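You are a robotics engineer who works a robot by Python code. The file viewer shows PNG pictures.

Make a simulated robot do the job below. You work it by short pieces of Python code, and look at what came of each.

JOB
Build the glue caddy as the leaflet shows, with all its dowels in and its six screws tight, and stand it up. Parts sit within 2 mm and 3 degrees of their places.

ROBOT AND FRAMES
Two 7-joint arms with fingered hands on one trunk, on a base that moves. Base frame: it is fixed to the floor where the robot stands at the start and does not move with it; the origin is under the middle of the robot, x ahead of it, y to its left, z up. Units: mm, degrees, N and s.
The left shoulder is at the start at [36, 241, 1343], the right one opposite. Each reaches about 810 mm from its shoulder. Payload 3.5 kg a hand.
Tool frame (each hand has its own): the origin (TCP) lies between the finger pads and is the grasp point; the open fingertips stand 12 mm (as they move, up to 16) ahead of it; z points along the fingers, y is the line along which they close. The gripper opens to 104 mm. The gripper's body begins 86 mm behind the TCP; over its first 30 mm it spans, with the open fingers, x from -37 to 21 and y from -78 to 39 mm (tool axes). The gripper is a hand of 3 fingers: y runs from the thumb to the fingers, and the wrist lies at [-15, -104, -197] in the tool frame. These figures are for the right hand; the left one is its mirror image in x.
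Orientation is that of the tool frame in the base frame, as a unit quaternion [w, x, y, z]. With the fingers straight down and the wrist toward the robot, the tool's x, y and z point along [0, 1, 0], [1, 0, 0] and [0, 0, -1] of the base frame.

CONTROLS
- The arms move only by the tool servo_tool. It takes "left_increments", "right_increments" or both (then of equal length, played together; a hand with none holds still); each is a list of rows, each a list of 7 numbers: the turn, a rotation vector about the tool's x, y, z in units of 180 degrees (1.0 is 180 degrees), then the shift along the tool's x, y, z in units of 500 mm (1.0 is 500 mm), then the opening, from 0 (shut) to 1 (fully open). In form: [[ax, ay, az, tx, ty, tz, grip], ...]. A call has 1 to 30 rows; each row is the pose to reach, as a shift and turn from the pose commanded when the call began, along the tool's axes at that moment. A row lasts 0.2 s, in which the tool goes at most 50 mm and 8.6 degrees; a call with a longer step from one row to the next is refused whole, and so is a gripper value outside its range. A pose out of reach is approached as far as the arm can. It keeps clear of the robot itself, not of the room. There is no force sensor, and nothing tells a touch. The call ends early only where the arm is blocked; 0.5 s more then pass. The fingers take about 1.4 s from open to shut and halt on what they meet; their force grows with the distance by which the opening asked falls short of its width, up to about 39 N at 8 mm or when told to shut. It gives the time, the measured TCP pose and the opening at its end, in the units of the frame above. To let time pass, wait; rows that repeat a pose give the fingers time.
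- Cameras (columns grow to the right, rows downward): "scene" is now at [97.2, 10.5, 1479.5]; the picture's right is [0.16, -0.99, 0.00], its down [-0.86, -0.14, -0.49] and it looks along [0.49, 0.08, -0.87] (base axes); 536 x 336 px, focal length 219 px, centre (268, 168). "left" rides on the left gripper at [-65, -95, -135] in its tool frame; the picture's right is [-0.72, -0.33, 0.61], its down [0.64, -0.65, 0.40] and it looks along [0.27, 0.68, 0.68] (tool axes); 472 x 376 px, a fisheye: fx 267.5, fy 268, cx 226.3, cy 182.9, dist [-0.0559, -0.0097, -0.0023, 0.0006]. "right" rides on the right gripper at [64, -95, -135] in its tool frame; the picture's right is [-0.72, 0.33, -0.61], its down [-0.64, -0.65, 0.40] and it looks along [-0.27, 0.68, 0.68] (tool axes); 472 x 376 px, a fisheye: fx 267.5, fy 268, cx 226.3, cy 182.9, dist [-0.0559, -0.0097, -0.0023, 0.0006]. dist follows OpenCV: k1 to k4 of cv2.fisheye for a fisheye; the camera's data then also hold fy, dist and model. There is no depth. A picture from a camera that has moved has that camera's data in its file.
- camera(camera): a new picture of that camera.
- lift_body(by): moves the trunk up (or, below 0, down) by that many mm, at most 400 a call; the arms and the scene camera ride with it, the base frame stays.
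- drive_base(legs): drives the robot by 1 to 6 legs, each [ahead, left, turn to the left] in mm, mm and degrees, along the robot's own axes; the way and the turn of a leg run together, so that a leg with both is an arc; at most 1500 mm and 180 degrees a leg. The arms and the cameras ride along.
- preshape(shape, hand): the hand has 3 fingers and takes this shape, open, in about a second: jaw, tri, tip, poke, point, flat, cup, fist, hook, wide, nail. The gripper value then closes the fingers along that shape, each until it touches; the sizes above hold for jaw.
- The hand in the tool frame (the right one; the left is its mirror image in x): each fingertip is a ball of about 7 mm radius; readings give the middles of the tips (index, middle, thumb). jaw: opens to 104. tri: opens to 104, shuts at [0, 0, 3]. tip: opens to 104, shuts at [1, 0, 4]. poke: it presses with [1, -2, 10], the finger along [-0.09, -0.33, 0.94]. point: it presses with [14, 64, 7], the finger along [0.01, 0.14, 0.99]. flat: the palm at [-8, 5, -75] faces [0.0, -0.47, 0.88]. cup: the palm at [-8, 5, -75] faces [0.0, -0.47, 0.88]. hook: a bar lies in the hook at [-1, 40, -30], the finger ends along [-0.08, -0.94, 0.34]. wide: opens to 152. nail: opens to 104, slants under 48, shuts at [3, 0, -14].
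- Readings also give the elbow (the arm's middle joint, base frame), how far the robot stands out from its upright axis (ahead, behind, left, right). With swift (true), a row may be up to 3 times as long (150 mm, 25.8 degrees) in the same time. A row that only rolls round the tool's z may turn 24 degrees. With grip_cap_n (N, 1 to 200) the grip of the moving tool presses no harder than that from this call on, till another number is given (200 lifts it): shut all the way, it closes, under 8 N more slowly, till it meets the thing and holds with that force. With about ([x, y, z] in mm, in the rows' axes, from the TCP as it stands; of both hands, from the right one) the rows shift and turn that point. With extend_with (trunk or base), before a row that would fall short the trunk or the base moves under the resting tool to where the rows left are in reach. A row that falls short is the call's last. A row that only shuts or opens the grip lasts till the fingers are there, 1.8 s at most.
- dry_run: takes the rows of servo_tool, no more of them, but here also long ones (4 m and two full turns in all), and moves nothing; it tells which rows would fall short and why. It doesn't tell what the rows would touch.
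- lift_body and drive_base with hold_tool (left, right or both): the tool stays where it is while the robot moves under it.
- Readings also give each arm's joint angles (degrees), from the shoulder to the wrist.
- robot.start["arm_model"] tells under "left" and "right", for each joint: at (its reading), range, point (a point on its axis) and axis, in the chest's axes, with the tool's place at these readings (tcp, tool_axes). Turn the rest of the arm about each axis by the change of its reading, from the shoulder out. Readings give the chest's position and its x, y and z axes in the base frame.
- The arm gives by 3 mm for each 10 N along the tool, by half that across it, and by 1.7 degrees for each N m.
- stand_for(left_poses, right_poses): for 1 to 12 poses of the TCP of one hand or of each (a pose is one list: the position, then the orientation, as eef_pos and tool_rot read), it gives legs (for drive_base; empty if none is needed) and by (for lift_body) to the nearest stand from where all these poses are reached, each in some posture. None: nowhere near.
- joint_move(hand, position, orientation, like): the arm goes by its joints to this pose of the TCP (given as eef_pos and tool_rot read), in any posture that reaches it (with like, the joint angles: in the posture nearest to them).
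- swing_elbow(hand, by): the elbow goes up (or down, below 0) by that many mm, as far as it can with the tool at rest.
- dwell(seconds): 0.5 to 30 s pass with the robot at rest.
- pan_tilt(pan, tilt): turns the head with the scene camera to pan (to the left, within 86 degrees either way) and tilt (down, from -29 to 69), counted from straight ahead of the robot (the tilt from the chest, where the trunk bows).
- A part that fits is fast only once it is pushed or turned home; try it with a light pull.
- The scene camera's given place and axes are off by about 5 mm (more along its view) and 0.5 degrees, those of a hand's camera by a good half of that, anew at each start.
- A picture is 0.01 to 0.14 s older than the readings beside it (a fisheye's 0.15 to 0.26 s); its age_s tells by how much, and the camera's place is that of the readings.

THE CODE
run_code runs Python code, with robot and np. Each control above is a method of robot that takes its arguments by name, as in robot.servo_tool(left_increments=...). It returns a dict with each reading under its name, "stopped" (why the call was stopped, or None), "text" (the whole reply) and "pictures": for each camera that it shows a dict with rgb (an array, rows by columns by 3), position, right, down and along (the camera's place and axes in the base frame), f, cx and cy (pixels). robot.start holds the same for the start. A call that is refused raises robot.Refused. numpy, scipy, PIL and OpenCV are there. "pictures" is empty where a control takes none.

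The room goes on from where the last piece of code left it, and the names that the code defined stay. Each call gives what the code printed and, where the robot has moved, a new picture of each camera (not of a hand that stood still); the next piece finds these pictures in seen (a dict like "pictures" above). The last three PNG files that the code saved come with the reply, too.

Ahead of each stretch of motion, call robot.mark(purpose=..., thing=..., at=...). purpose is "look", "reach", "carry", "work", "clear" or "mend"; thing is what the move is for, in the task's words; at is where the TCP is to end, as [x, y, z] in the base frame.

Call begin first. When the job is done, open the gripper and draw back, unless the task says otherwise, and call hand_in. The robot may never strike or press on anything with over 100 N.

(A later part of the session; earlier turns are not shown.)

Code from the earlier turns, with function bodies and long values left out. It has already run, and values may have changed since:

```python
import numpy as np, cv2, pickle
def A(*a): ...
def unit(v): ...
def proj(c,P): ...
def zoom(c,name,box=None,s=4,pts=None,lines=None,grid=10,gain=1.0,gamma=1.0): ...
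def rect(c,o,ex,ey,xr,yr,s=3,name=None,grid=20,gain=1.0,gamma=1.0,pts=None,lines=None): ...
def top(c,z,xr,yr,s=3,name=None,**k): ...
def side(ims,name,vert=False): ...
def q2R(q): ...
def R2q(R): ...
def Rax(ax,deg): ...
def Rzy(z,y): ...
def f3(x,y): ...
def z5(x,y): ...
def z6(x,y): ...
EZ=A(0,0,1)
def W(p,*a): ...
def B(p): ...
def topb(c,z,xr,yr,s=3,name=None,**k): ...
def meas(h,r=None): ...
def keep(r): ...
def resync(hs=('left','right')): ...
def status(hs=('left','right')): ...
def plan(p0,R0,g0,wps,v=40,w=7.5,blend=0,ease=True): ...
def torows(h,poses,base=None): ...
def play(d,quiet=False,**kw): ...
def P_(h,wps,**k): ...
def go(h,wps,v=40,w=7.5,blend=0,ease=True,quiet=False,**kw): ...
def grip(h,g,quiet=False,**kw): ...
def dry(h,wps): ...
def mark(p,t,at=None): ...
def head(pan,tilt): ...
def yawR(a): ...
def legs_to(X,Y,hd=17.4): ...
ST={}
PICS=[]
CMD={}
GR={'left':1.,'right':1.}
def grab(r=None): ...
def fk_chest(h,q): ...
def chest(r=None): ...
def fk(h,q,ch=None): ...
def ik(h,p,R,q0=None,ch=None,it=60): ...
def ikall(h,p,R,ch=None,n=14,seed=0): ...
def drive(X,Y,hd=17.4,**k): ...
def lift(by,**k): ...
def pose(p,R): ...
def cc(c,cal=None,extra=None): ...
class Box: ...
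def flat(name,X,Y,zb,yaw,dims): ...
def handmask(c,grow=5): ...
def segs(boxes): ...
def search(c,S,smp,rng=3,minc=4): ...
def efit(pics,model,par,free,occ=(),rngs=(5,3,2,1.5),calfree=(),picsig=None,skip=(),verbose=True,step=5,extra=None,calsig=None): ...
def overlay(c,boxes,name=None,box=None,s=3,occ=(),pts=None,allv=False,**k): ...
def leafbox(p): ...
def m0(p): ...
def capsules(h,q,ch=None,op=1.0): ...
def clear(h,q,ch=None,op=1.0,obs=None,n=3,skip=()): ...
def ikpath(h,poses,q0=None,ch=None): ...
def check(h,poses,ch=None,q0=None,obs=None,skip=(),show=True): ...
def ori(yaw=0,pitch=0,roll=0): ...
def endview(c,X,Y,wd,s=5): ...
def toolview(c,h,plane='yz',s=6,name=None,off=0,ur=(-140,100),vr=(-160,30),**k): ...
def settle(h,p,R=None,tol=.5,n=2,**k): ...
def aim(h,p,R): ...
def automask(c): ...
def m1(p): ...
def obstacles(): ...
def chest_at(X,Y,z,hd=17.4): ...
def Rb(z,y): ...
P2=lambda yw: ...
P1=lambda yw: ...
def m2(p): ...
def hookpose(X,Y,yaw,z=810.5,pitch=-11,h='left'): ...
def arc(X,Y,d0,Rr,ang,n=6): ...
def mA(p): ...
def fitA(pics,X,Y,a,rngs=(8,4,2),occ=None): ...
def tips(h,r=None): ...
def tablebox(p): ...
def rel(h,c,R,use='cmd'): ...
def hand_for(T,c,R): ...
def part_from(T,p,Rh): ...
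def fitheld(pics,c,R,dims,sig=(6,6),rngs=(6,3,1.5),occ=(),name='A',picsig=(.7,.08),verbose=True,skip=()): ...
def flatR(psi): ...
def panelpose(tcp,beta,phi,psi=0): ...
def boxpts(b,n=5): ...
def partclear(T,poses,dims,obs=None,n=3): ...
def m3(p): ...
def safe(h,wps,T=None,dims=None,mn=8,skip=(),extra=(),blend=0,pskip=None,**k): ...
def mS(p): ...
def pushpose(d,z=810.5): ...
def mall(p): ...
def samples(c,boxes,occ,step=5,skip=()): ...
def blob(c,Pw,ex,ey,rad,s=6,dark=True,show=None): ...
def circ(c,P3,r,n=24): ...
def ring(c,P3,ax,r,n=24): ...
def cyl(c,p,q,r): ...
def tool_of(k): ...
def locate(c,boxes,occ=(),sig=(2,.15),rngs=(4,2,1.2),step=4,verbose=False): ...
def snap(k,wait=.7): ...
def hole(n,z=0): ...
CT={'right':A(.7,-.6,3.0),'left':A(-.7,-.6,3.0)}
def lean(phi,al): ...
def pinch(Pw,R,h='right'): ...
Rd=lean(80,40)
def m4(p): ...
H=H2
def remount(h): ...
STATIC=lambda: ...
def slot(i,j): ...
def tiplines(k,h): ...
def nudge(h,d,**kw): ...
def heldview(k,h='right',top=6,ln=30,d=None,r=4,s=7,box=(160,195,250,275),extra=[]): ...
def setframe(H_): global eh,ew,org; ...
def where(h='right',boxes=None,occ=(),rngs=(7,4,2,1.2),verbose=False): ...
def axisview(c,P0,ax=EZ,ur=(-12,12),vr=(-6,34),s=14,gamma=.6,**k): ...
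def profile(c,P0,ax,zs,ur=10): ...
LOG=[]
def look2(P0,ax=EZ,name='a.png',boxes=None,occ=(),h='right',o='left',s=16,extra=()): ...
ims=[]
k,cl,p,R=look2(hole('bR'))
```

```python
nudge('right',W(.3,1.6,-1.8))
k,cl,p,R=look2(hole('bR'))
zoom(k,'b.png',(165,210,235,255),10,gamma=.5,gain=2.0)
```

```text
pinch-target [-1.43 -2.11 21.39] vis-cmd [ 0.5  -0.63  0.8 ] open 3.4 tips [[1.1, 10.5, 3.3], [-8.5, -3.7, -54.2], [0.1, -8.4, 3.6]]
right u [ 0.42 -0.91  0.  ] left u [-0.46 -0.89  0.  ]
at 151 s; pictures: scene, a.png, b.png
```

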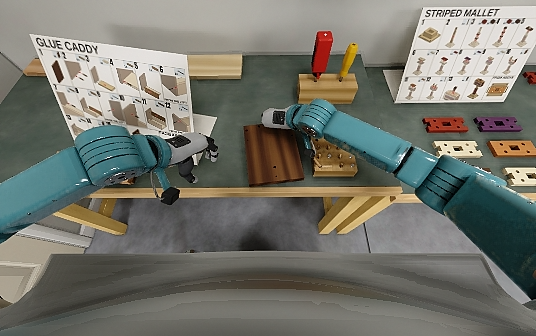

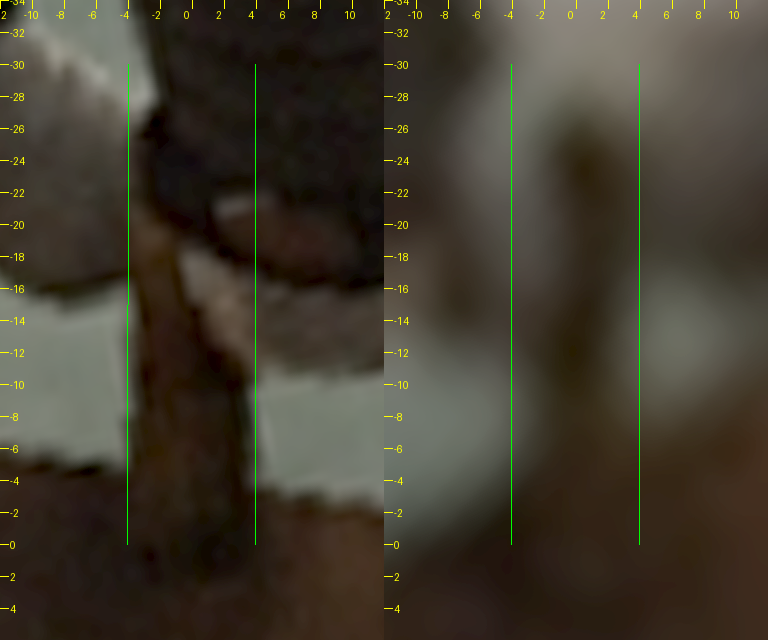

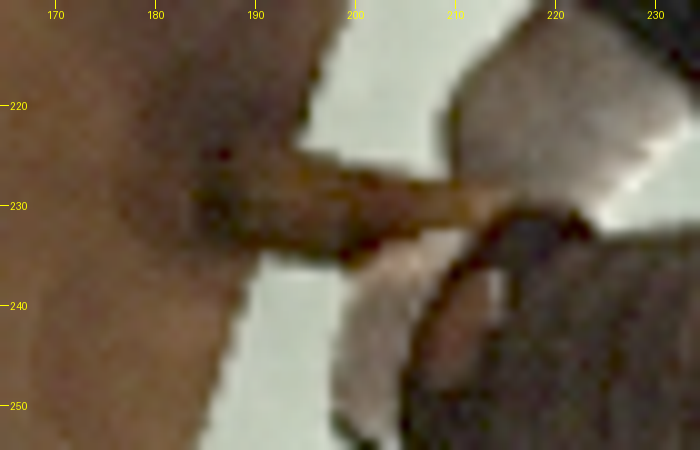

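```python
go('right',[(CMD['right'][0]+W(.3,0,-9),None,None)],v=3.5,quiet=True)
k,cl,p,R=look2(hole('bR'))
zoom(k,'b.png',(165,210,235,255),10,gamma=.5,gain=2.0)
```

```text
pinch-target [-0.91 -1.29 13.45] vis-cmd [0.72 0.18 1.85] open 6.3 tips [[0.7, 10.7, 3.0], [-7.1, -1.0, -56.4], [-0.7, -9.2, 3.6]]
right u [ 0.41 -0.91  0.  ] left u [-0.46 -0.89  0.  ]
at 152 s; pictures: scene, right, a.png, b.png
```

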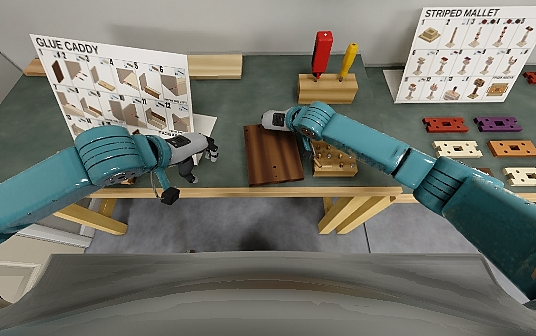

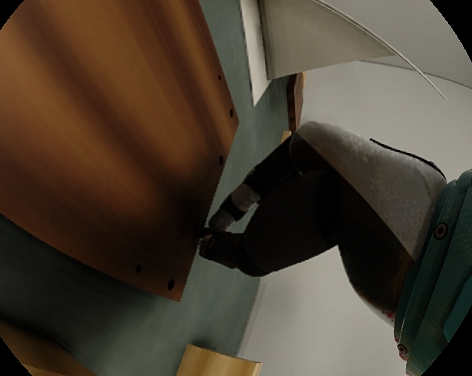

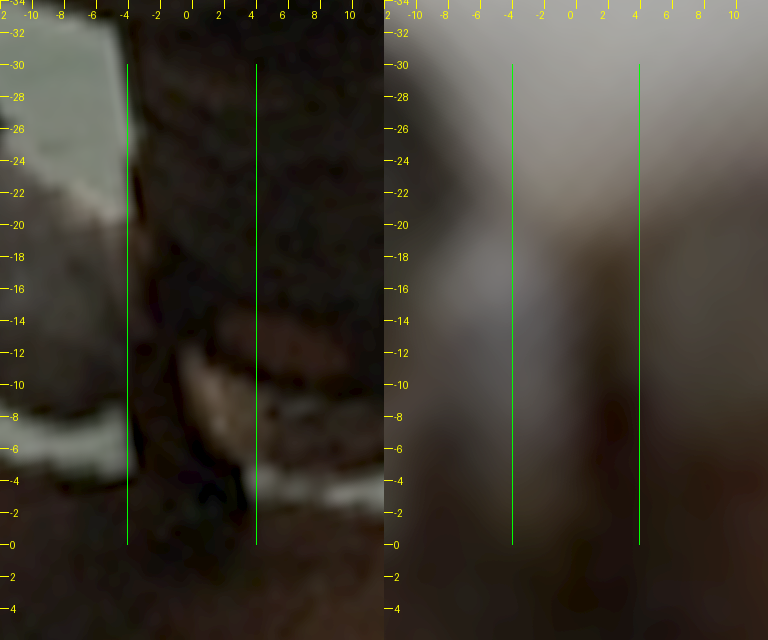

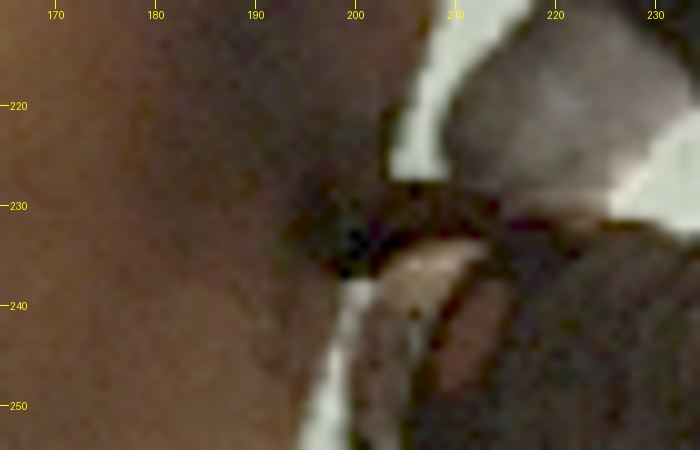

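```python
go('right',[(CMD['right'][0]+W(0,0,-4),None,None)],v=3.5,quiet=True)
k,cl,p,R=look2(hole('bR'),name='c.png')
grip('right',.14,quiet=True)
pz=pinch(hole('bR',34),Rd)
go('right',[(pz,None,None)],v=14,quiet=True)
k,cl,p,R=look2(hole('bR'))
zoom(k,'b.png',(155,200,235,260),10,gamma=.5,gain=2.0)
```

```text
pinch-target [-1.28 -1.05 10.67] vis-cmd [0.35 0.42 3.08] open 6.3 tips [[0.8, 8.8, 2.9], [-7.1, -1.0, -56.4], [-0.7, -9.2, 3.6]]
right u [ 0.41 -0.91  0.  ] left u [-0.46 -0.89  0.  ] 
pinch-target [ 0.12  0.95 30.51] vis-cmd [ 0.12  0.95 -3.49] open 15.1 tips [[0.1, 14.2, 4.0], [-9.1, -2.7, -47.7], [0.6, -14.0, 3.2]]
right u [ 0.4  -0.91  0.  ] left u [-0.46 -0.89  0.  ]
at 155 s; pictures: scene, right, c.png, a.png, b.png
```

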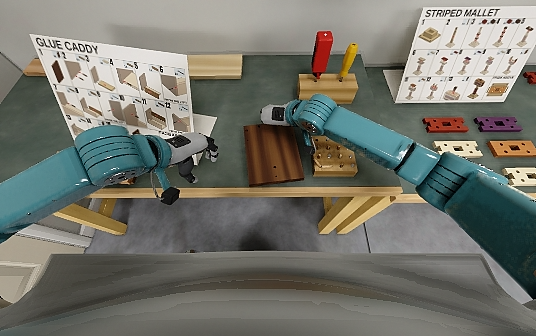

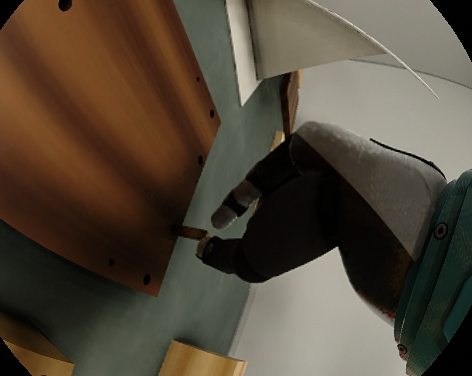

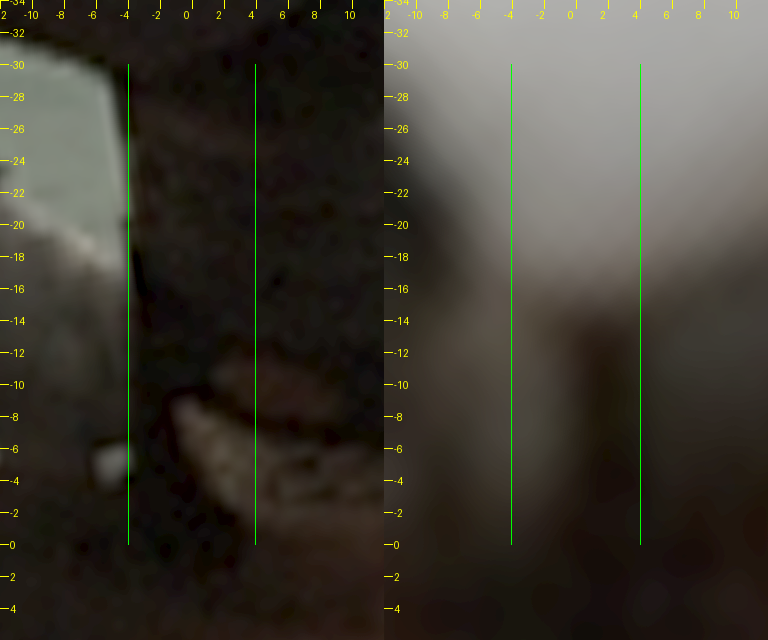

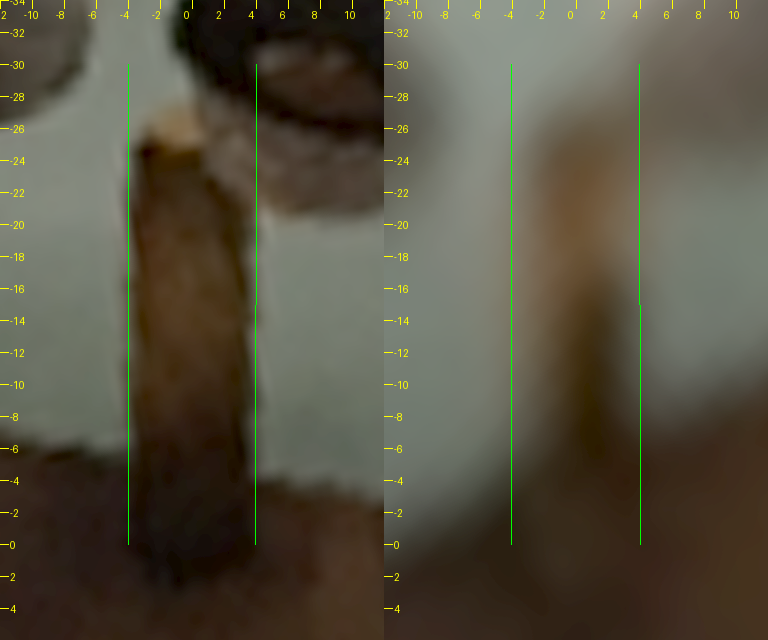

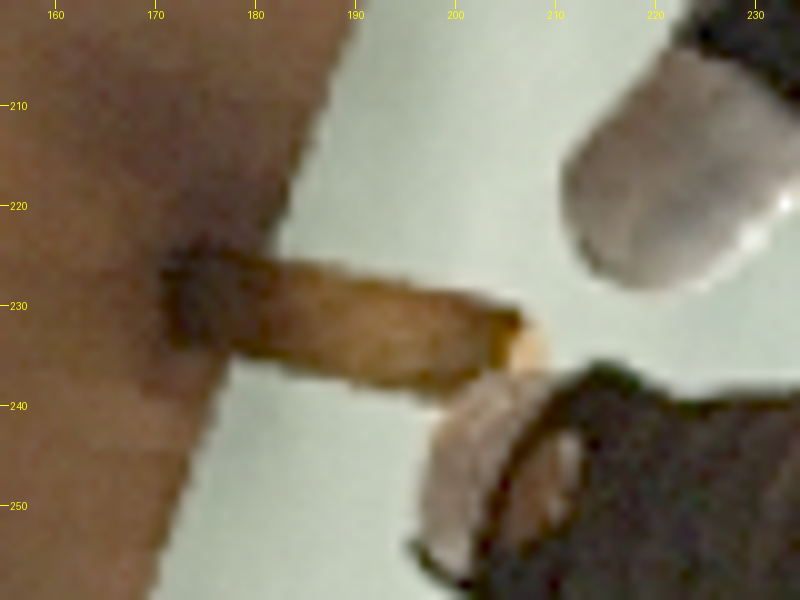

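```python
mark('work','dowel',pinch(hole('bR',20),Rd))
p0=pinch(hole('bR',0)+W(-.4,0,0),Rd)
rows=[(p0+EZ*40,Rd,.14),(p0+EZ*41,Rd,0),(p0+EZ*41,Rd,0),(p0+EZ*34,Rd,0),(p0+EZ*28,Rd,0),(p0+EZ*23,Rd,0),(p0+EZ*19,Rd,0)]
play({'right':rows},quiet=True,grip_cap_n=200)
k,cl,p,R=look2(hole('bR'))
zoom(k,'b.png',(155,200,235,260),10,gamma=.5,gain=2.0)
```

```text
pinch-target [ 2.31  3.72 24.76] vis-cmd [2.71 3.72 5.76] open 0.0 tips [[2.0, 2.1, 2.5], [-8.8, -4.0, -50.1], [-4.7, -2.5, 0.8]]
right u [ 0.4  -0.92  0.  ] left u [-0.46 -0.89  0.  ]
at 157 s; pictures: scene, right, a.png, b.png
```

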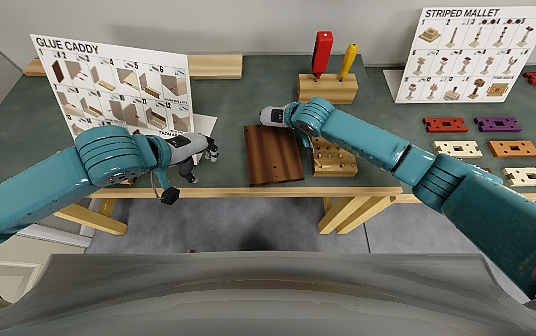

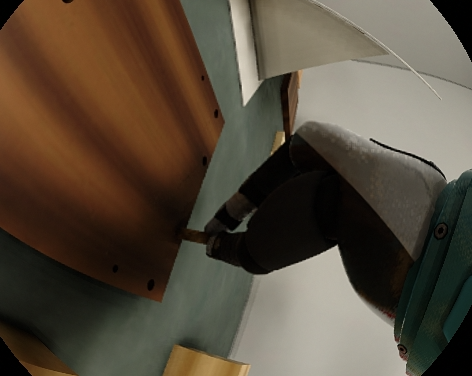

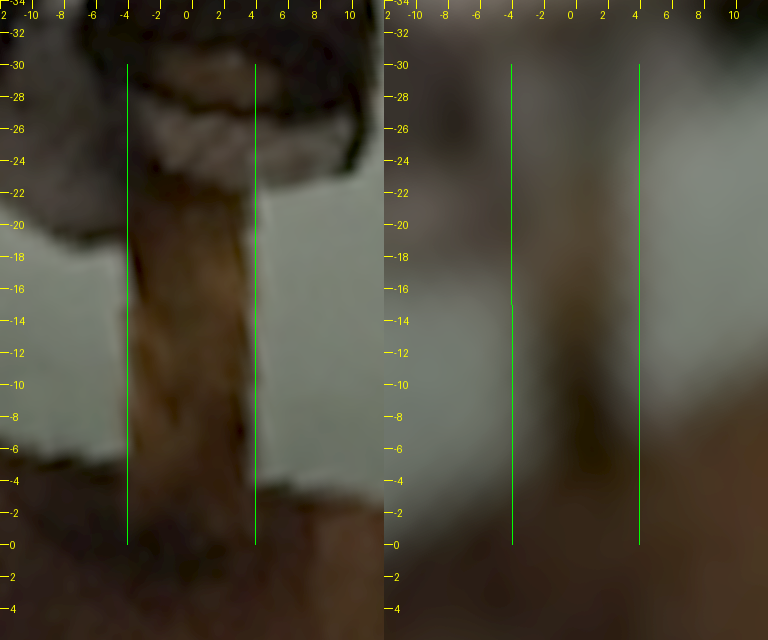

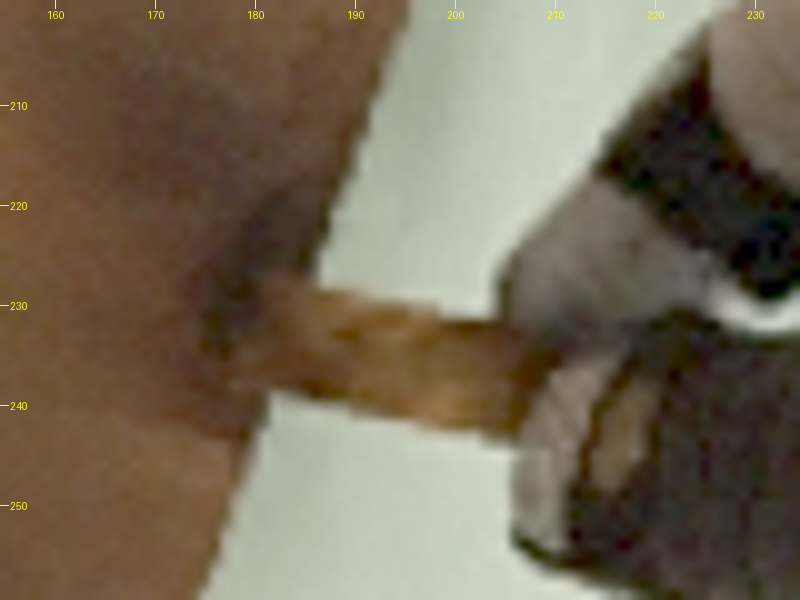

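```python
mark('reach','dowel',pinch(slot(2,0)+EZ*8,Rd))
keep(robot.preshape(shape='poke',hand='left')); GR['left']=1.0
print(ST['r']['left_fingertips'],ST['r']['left_opening'])
FD={'right':unit((-.09,-.33,.94)),'left':unit((.09,-.33,.94))}
def pokeR(yaw,h='left',f=1.0):
    ax=np.cross(FD[h],(0,0,1)); ang=np.degrees(np.arccos(FD[h][2]))
    return ori(yaw)@Rax(ax,ang*f)
for yw in (-30,-45,-60):
    Rp=pokeR(yw); print(yw,B(Rp@FD['left'])); pt=hole('bR',45)-Rp@A(-1,-2,3)
    check('left',P_('left',[(pt,Rp,1.)]))
```

```text
[[-1.9, 5.5, 5.3], [8.5, -3.6, -41.8], [-9.7, 0.2, -39.4]] 0.2
-30 [ 0. -0. -1.]
left ik err 0.0 0.0 q end [ 44.  12. -55.  78.  18. -40.  28.] elbow [ 186. -153. 1020.] [(56, 'thumb', 'table'), (77, 'fing', 'rack'), (79, 'wrist', 'leaf'), (94, 'fing', 'leaf')]
-45 [ 0. -0. -1.]
left ik err 0.0 0.0 q end [ 50.  15. -60.  71.  51. -32.  -1.] elbow [ 208. -138. 1045.] [(35, 'wrist', 'leaf'), (56, 'thumb', 'table'), (61, 'fore', 'leaf'), (61, 'palm', 'leaf')]
-60 [ 0. -0. -1.]
left ik err 0.1 0.0 q end [ 54.  12. -57.  59.  83. -38. -41.] elbow [ 224. -153. 1060.] [(3, 'wrist', 'leaf'), (26, 'fore', 'leaf'), (26, 'palm', 'leaf'), (54, 'wrist', 'leafback')]
at 158 s; pictures: scene, right, left
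```

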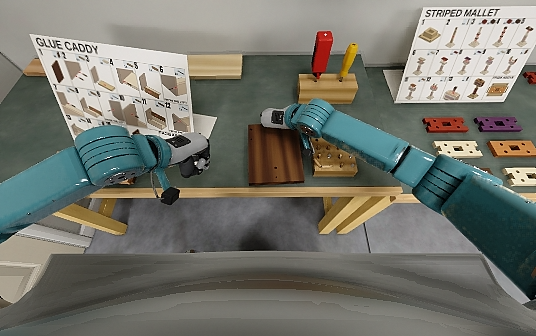

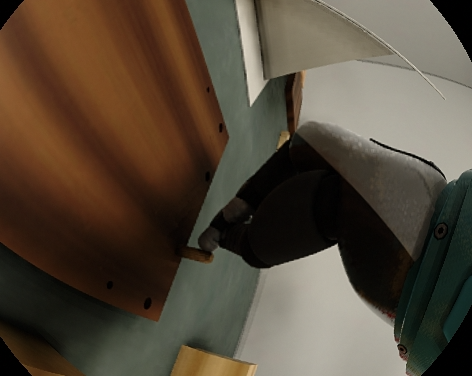

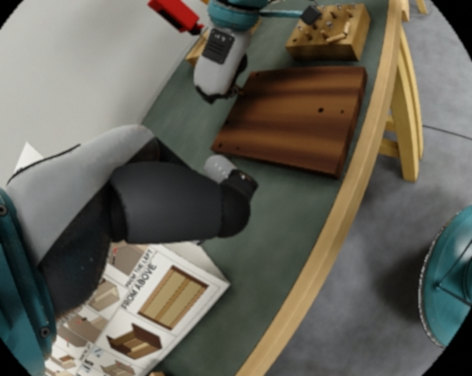

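```python
status()
print(ST['r']['right_fingertips'])
cr,cl_,cs=snap('right'),snap('left'),snap('scene')
def refit(pics,H0,free=None,rngs=(12,7,4,2,1.2),occ=(),**k):
    pp,_,cams=efit(pics,m4,H0,free or dict(AX=10,AY=10,Aa=5),rngs=rngs,picsig=(1,.15),occ=occ,**k); return pp,cams
H2,cams=refit([cr,cl_],H)
side([overlay(cams[0],m4(H2),None,s=2,gamma=.6),overlay(cams[1],m4(H2),None,s=2,gamma=.6)],'a.png'); zoom(cr,'b.png',(155,200,255,290),8,gamma=.5,gain=2.0)
```

```text
left bench [ 294.   -275.73  925.2 ] off [-1.   -0.73  0.2 ] ang [-0.09 -0.4  -0.15] open 0.2 q [29.0, 52.4, -47.8, 139.6, 31.2, -74.7, 38.1] elbow [  86.   36. 1068.]
right bench [ 508.74 -456.94  838.8 ] off [ 1.15  1.38 -1.25] ang [-0.14 -0.03 -0.01] open 0.0 q [48.3, 19.3, -66.2, 80.4, 28.3, -36.3, -31.7] elbow [ 192. -747. 1036.]
t 158.2 robot bench [ -69.24 -426.62] head 17.3 chest z 1248.1 stopped None
[[3.8, -9.4, 0.0], [-9.2, -3.2, -52.7], [-5.1, 5.5, 0.3]]
AX=401.66(0.47) AY=-448.96(0.33) Aa=2.73(0.12)
resid [(107, 100, 0.13), (108, 186, 0.23)]
at 158 s; pictures: a.png, b.png
```

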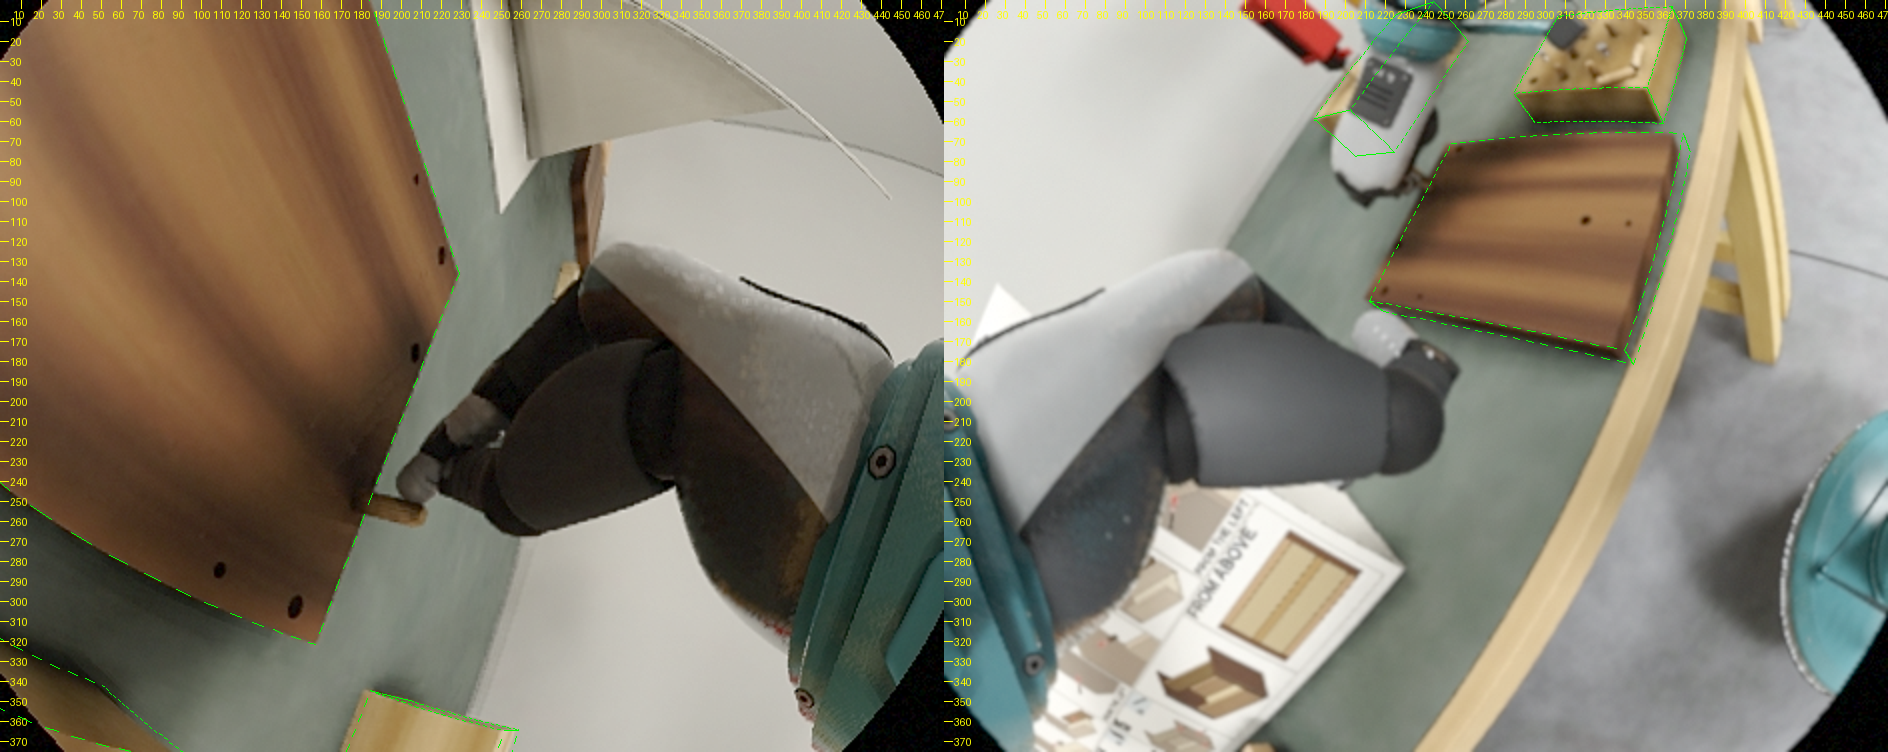

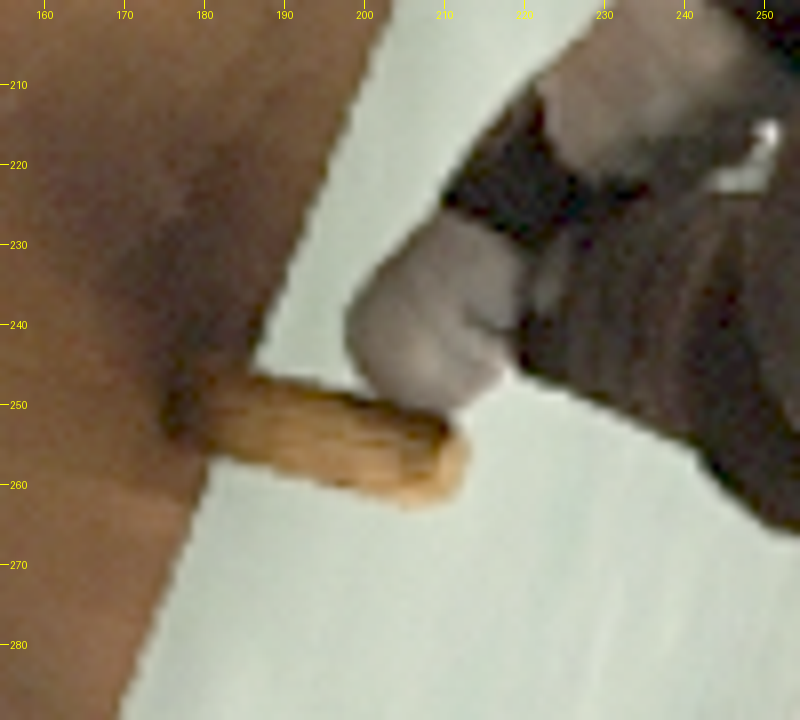

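```python
for ax0 in (405,408):
    Ht=dict(H2,AX=ax0); H3,cams=refit([cr,cl_,cs],Ht,rngs=(7,4,2,1.2))
side([overlay(cams[0],m4(H3),None,s=2,gamma=.6),overlay(cams[1],m4(H3),None,s=2,gamma=.6)],'a.png')
H=H3; setframe(H); print(B(hole('bR')),B(tips('right')))
axisview(cams[0],hole('bR'),s=16,name='b.png',lines=[A([hole('bR'),hole('bR',30)])])
```

```text
AX=401.47(0.41) AY=-448.94(0.30) Aa=2.71(0.11)
resid [(107, 101, 0.15), (108, 187, 0.23), (109, 116, 0.14)]
AX=408.04(0.32) AY=-448.77(0.24) Aa=2.70(0.10)
resid [(107, 115, 0.06), (108, 215, 0.19), (109, 120, 0.13)]
[ 505.35 -474.21  818.3 ] [[ 504.24 -465.7   836.38]
 [ 481.73 -455.32  885.07]
 [ 513.73 -452.23  841.84]]
at 158 s; pictures: a.png, b.png
```

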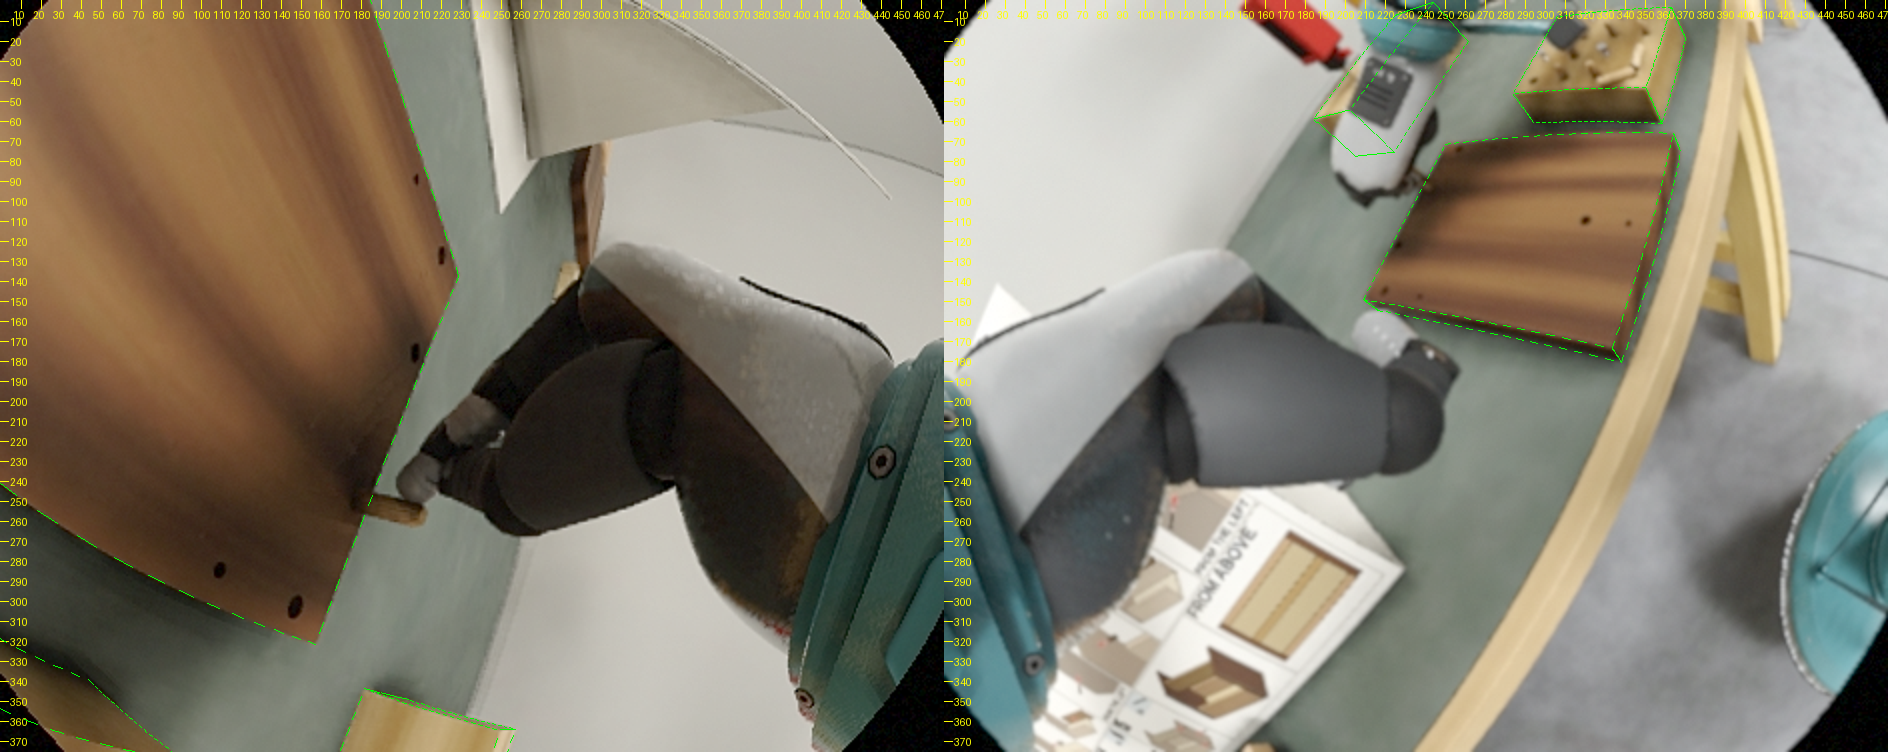

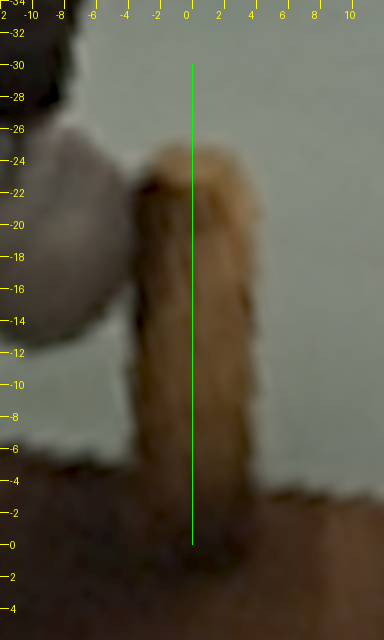

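```python
Rp=pokeR(-30); PK={'left':A(-1.5,3,4),'right':A(1.5,3,4)}
pr=CMD['right'][0]
wr=[(pr+W(1,5,24),Rd,0),(pinch(slot(2,0)+W(25,25,42),Rd),Rd,.16),(pinch(slot(2,0)+EZ*36,Rd),Rd,.16),(pinch(slot(2,0)+EZ*22,Rd),Rd,.16)]
wl=[(hole('bR',62)+W(-40,50,10)-Rp@PK['left'],Rp,1.),(hole('bR',60)-Rp@PK['left'],Rp,1.),(hole('bR',42)-Rp@PK['left'],Rp,1.)]
safe('left',wl,blend=15)
rr=P_('right',wr,v=24,blend=8); ll=P_('left',wl,v=34,blend=15); print(len(rr),len(ll))
ll=[(CMD['left'][0],CMD['left'][1],1.)]*2+ll
def gap(ps1,ps2):
    n=max(len(ps1),len(ps2)); r1=ikpath('left',ps1); r2=ikpath('right',ps2); w=(999,)
    for i in range(n):
        i1,i2=min(i,len(ps1)-1),min(i,len(ps2)-1)
        for n1,a1,b1,ra in capsules('left',r1[i1][0],None,min(.4,ps1[i1][2])):
            for n2,a2,b2,rb in capsules('right',r2[i2][0],None,min(.4,ps2[i2][2])):
                t=np.linspace(0,1,8)[:,None]; d=np.linalg.norm((a1+t*(b1-a1))[:,None]-(a2+t*(b2-a2))[None],axis=2).min()-ra-rb
                w=min(w,(round(d),i,n1,n2))
    return w
g_=gap(ll,rr); print(g_); assert g_[0]>15
mark('reach','dowel',wl[-1][0])
play({'right':rr,'left':ll},grip_cap_n=5)
kl,pl,Rl=where('left',verbose=True); kr,pr_,Rr_=where('right',verbose=True)
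tl=pl+Rl@A(ST['r']['left_fingertips'][0]); print(ST['r']['left_fingertips'],'ball-hole',B(tl-hole('bR')),'vis-cmd',B(pl-CMD['left'][0]))
print('right pinch-slot',B(pr_+Rr_@CT['right']-slot(2,0)),'vis-cmd',B(pr_-CMD['right'][0]),ST['r']['right_fingertips'])
ims=[]
for c_ in (kl,kr):
    im,u=axisview(c_,hole('bR'),ur=(-20,20),vr=(-6,60),s=10,lines=[A([hole('bR'),hole('bR',60)])],pts=[tl]); ims.append(im); print(B(u))
side(ims,'a.png')
```

```text
arm [(52, 'thumb', 'table'), (74, 'fing', 'rack'), (92, 'fing', 'red')] ik 0.2
11 12
(69, 13, 'cam', 'fing')
right bench [ 401.21 -576.35  859.1 ] off [-0.35  0.58 -1.25] ang [-0.14 -0.03 -0.01] open 16.9 q [34.7, 48.4, -62.1, 114.3, 23.8, -37.1, -23.8] elbow [ 102. -879. 1062.]
left bench [ 500.5  -470.18  862.9 ] off [-2.18  0.4  -0.03] ang [-0.11  0.07 -0.12] open 0.2 q [42.5, 10.4, -55.2, 78.9, 15.5, -40.0, 30.2] elbow [ 178. -160. 1017.]
t 161.4 robot bench [ -69.24 -426.62] head 17.3 chest z 1248.5 stopped None
u=0.00(1.00)
resid [(110, 237, 0.13)]
u=0.00(1.00)
resid [(111, 358, 0.14)]
[[-2.0, -0.7, 3.6], [8.2, -3.7, -46.1], [-5.4, -2.5, -40.4]] ball-hole [-5.99  1.93 44.67] vis-cmd [-2.57  0.56  3.46]
right pinch-slot [-0.03  0.29 20.87] vis-cmd [-0.03  0.3  -1.13] [[0.5, 15.1, 3.9], [-9.4, -4.3, -47.8], [0.1, -15.8, 2.4]]
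[-0.16 -0.99  0.  ]
[ 0.56 -0.83  0.  ]
at 161 s; pictures: scene, right, left, a.png
```

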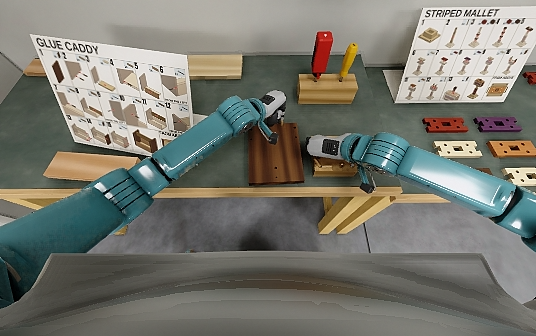

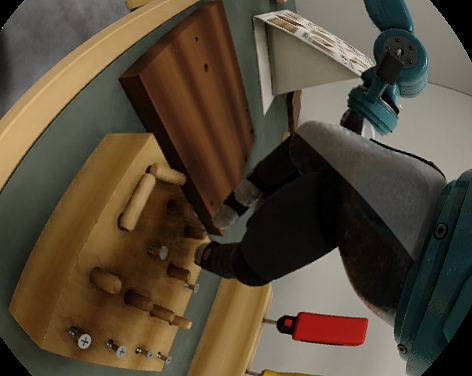

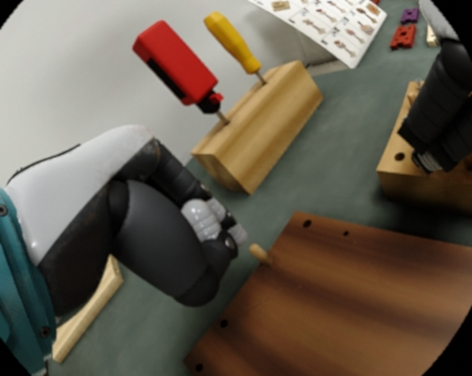

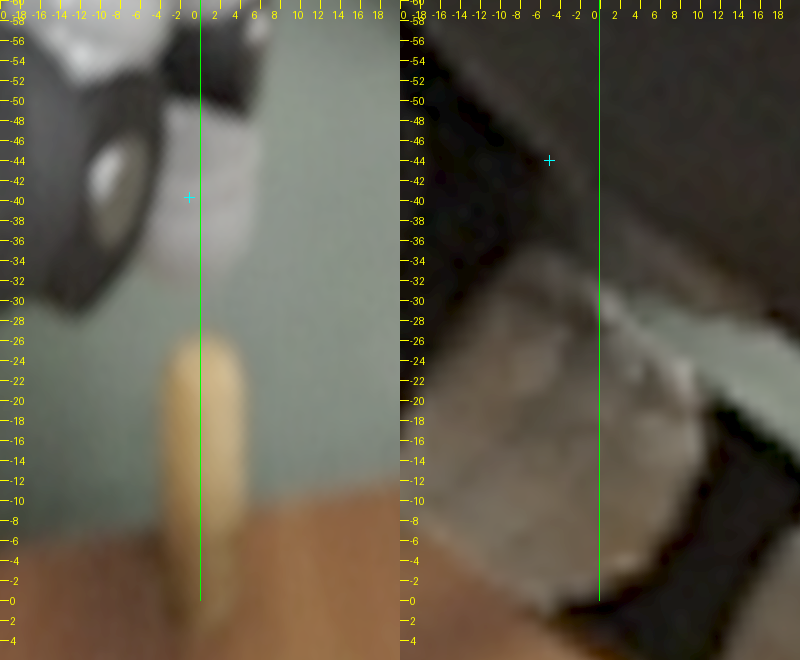

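```python
PK={'left':A(-1.5,-1.3,3.3),'right':A(1.5,-1.3,3.3)}
def ballnow(h='left',boxes=None,occ=(),P0=None,name='a.png',ax=EZ):
    k,p,R=where(h,boxes,occ); t=p+R@A(ST['r'][h+'_fingertips'][0]); tn=p+R@PK[h]
    print('ball',B(t-P0),'nominal',B(tn-P0),'vis-cmd',B(p-CMD[h][0]),'tip',ST['r'][h+'_fingertips'][0])
    if name: axisview(k,P0,ax,ur=(-20,20),vr=(-6,50),s=10,name=name,lines=[A([P0,P0+ax*50])],pts=[t])
    return k,p,R
pl0=CMD['left'][0]+W(5.6,-1.3,0)
mark('work','dowel',pl0-EZ*20)
go('left',[(pl0-EZ*2,None,None),(pl0-EZ*12,None,None)],v=5,quiet=True)
k,p,R=ballnow(P0=hole('bR'))
```

```text
ball [ 0.64  0.42 31.33] nominal [ 0.33  1.19 31.37] vis-cmd [-1.55  0.35  2.13] tip [-2.0, -0.7, 3.6]
at 163 s; pictures: scene, left, a.png
```

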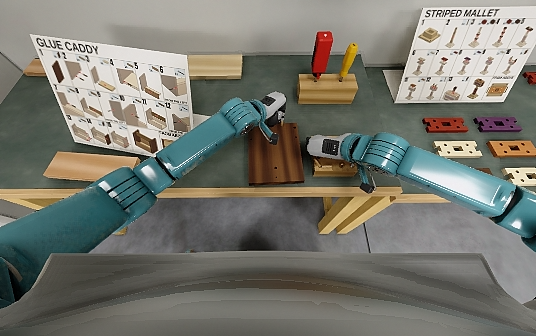

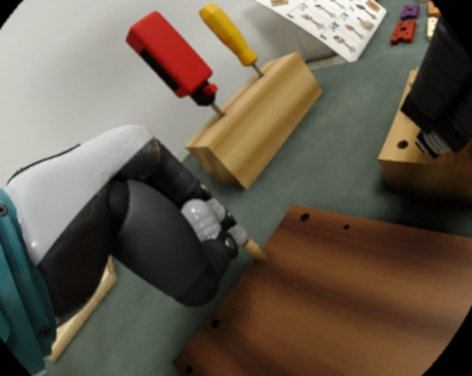

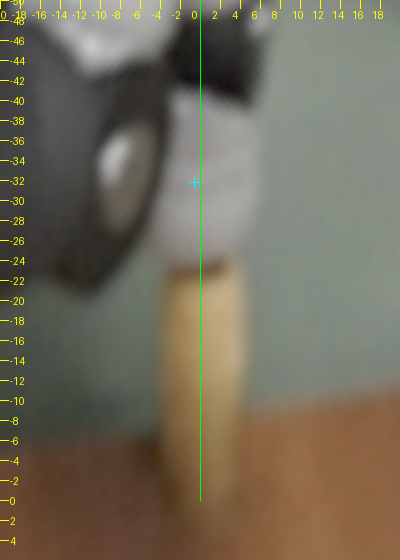

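```python
go('left',[(CMD['left'][0]-EZ*12,None,None)],v=4,quiet=True)
k,p,R=ballnow(P0=hole('bR'))
```

```text
ball [ 1.16 -0.84 28.62] nominal [ 1.13 -0.45 27.75] vis-cmd [-0.77 -1.27 10.51] tip [-1.9, -0.8, 2.6]
at 164 s; pictures: scene, left, a.png
```

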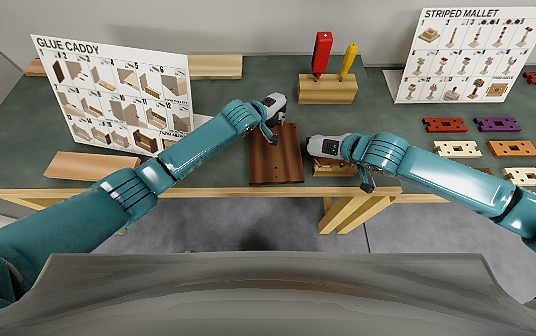

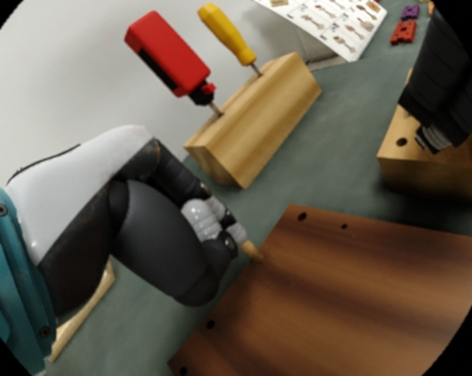

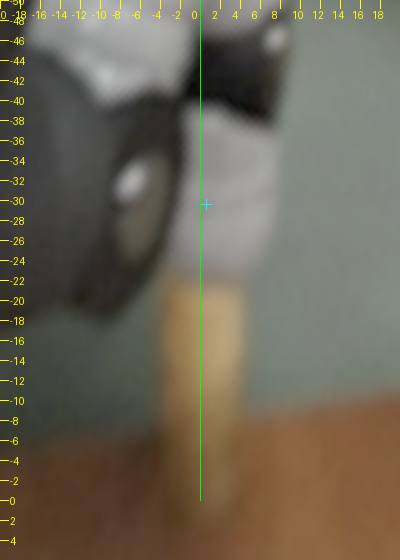

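```python
go('left',[(CMD['left'][0]+W(-.6,.9,-6),None,None)],v=3,quiet=True)
k,p,R=ballnow(P0=hole('bR'))
```

```text
ball [ 9.39 -1.77 12.93] nominal [ 1.77  2.04 12.13] vis-cmd [0.5  0.29 0.89] tip [-0.9, 7.0, 5.3]
at 165 s; pictures: scene, left, a.png
```

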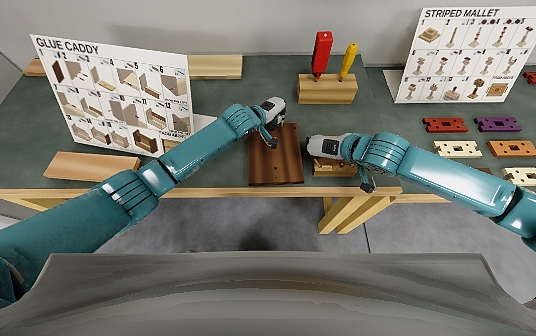

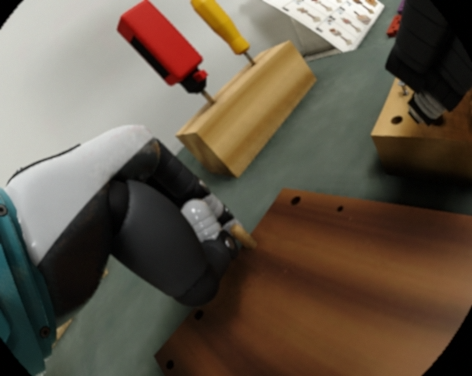

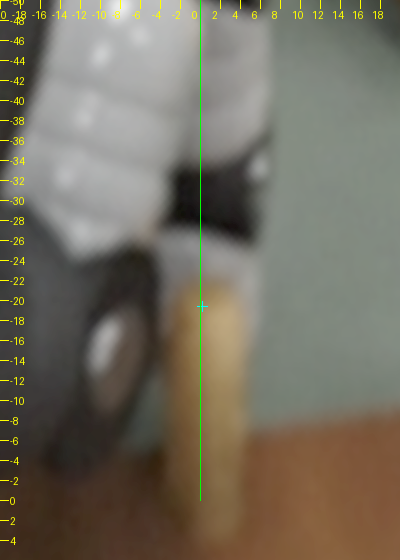

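```python
mark('clear','dowel',CMD['left'][0]+EZ*26)
go('left',[(CMD['left'][0]+W(2,-1,12),None,None),(CMD['left'][0]+W(-2,0,28),None,None)],v=9,quiet=True)
cl_,cs=snap('left'),snap('scene'); cr=snap('right')
H3,cams=refit([cl_,cr,cs],H,rngs=(4,2,1.2)); H=H3; setframe(H)
k=cams[0]; p,R=tool_of(k); t=p+R@A(ST['r']['left_fingertips'][0]); print('ball',B(t-hole('bR')),ST['r']['left_fingertips'][0],B(k['position']-hole('bR')))
def dowview(k,P0,hts,ax=EZ,s=16):
    uv=proj(k,P0+ax*12); ims=[]
    for ht in hts:
        ims.append(zoom(k,None,(uv[0]-20,uv[1]-20,uv[0]+20,uv[1]+20),s*.7,lines=None if ht is None else cyl(k,P0,P0+ax*(ht-1),4)+[ring(k,P0+ax*ht,ax,3)],gamma=.7))
    return side(ims,None)
dowview(k,hole('bR'),[None,18,20,22]).save('a.png')
```

```text
AX=405.61(0.20) AY=-448.96(0.15) Aa=2.18(0.09)
resid [(115, 205, 0.11), (117, 307, 0.11), (116, 120, 0.16)]
ball [ 1.1   0.82 40.22] [-3.2, -0.3, 3.2] [-141.34   23.11  142.56]
at 167 s; pictures: scene, left, a.png
```

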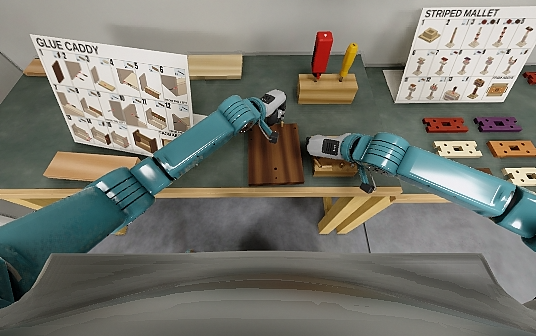

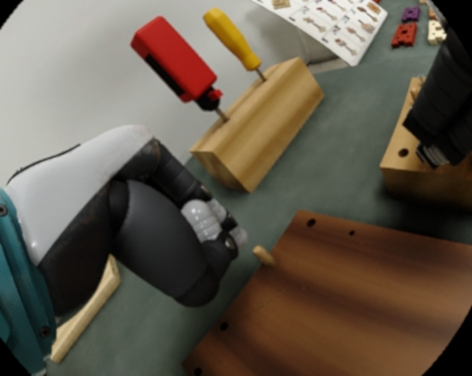

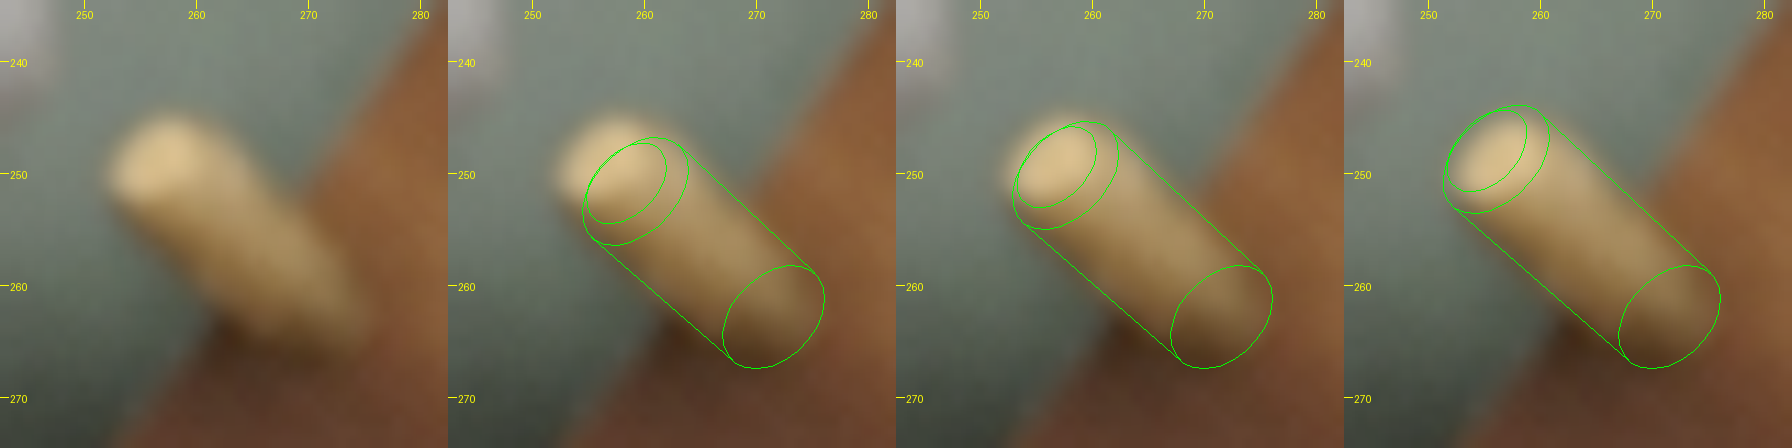

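```python
Rr_=pinch(hole('bL',30),Rd)
for off,yw in [((-10,90,60),-10),((-40,90,60),-20),((-60,100,70),-30),((-30,110,60),0)]:
    Rq=pokeR(yw); pt=hole('bL')+W(*off)-Rq@PK['left']; ps=P_('left',[(pt,Rq,1.)])
    check('left',ps); print(gap(ps[-1:],P_('right',[(Rr_,Rd,0)])))
```

```text
left ik err 0.1 0.0 q end [ 30.  24. -42. 100.   4. -53.  43.] elbow [124. -85. 998.] [(27, 'palm', 'leaf'), (52, 'thumb', 'table'), (54, 'fing', 'leaf'), (58, 'thumb', 'leaf')]
(32, 6, 'thumb', 'fing')
left ik err 0.1 0.0 q end [ 30.  32. -45. 105.  14. -47.  37.] elbow [ 114.  -48. 1012.] [(29, 'palm', 'leaf'), (52, 'thumb', 'table'), (53, 'fing', 'leaf'), (57, 'thumb', 'leaf')]
(27, 6, 'fing', 'fing')
left ik err 0.1 0.0 q end [ 33.  41. -49. 108.  28. -40.  29.] elbow [ 116.   -9. 1041.] [(26, 'palm', 'leaf'), (46, 'fing', 'leaf'), (46, 'thumb', 'leaf'), (53, 'thumb', 'table')]
(32, 6, 'fing', 'fing')
left ik err 0.1 0.0 q end [ 24.  22. -39. 106.  -7. -61.  50.] elbow [ 98. -93. 982.] [(24, 'palm', 'leaf'), (38, 'fing', 'leaf'), (52, 'thumb', 'table'), (56, 'thumb', 'leaf')]
(52, 6, 'thumb', 'fing')
at 167 s; pictures: none, as the robot has not moved
```

```python
Rw=pokeR(-20); pw=hole('bL')+W(-60,105,70)-Rw@PK['left']
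wl=[(pw,Rw,1.)]; safe('left',wl)
pr=pinch(slot(2,0)+W(-.2,-.5,6.0),Rd)
mark('reach','dowel',pr)
play({'right':P_('right',[(pr,Rd,.16)],v=4),'left':P_('left',wl,v=38)},quiet=True)
def pinchnow(P0,h='right',boxes=None,occ=(),name='a.png',ax=EZ):
    k,p,R=where(h,boxes,occ); tp=A(ST['r'][h+'_fingertips']); e=p+R@CT[h]-P0
    print('pinch',B(e),'vis-cmd',B(p-CMD[h][0]),'tips',tp[[0,2]].tolist(),'open',ST['r'][h+'_opening'])
    if name: axisview(k,P0,ax,ur=(-24,24),vr=(-8,40),s=10,name=name,lines=[A([P0,P0+ax*40])])
    return k,p,R,e
k,p,R,e=pinchnow(slot(2,0))
```

```text
arm [(31, 'palm', 'leaf'), (44, 'fing', 'leaf'), (52, 'thumb', 'leaf')] ik 0.1
pinch [0.27 0.14 7.77] vis-cmd [0.45 0.66 1.76] tips [[0.5, 15.1, 3.9], [-2.0, -16.5, 2.6]] open 17.3
at 170 s; pictures: scene, right, left, a.png
```

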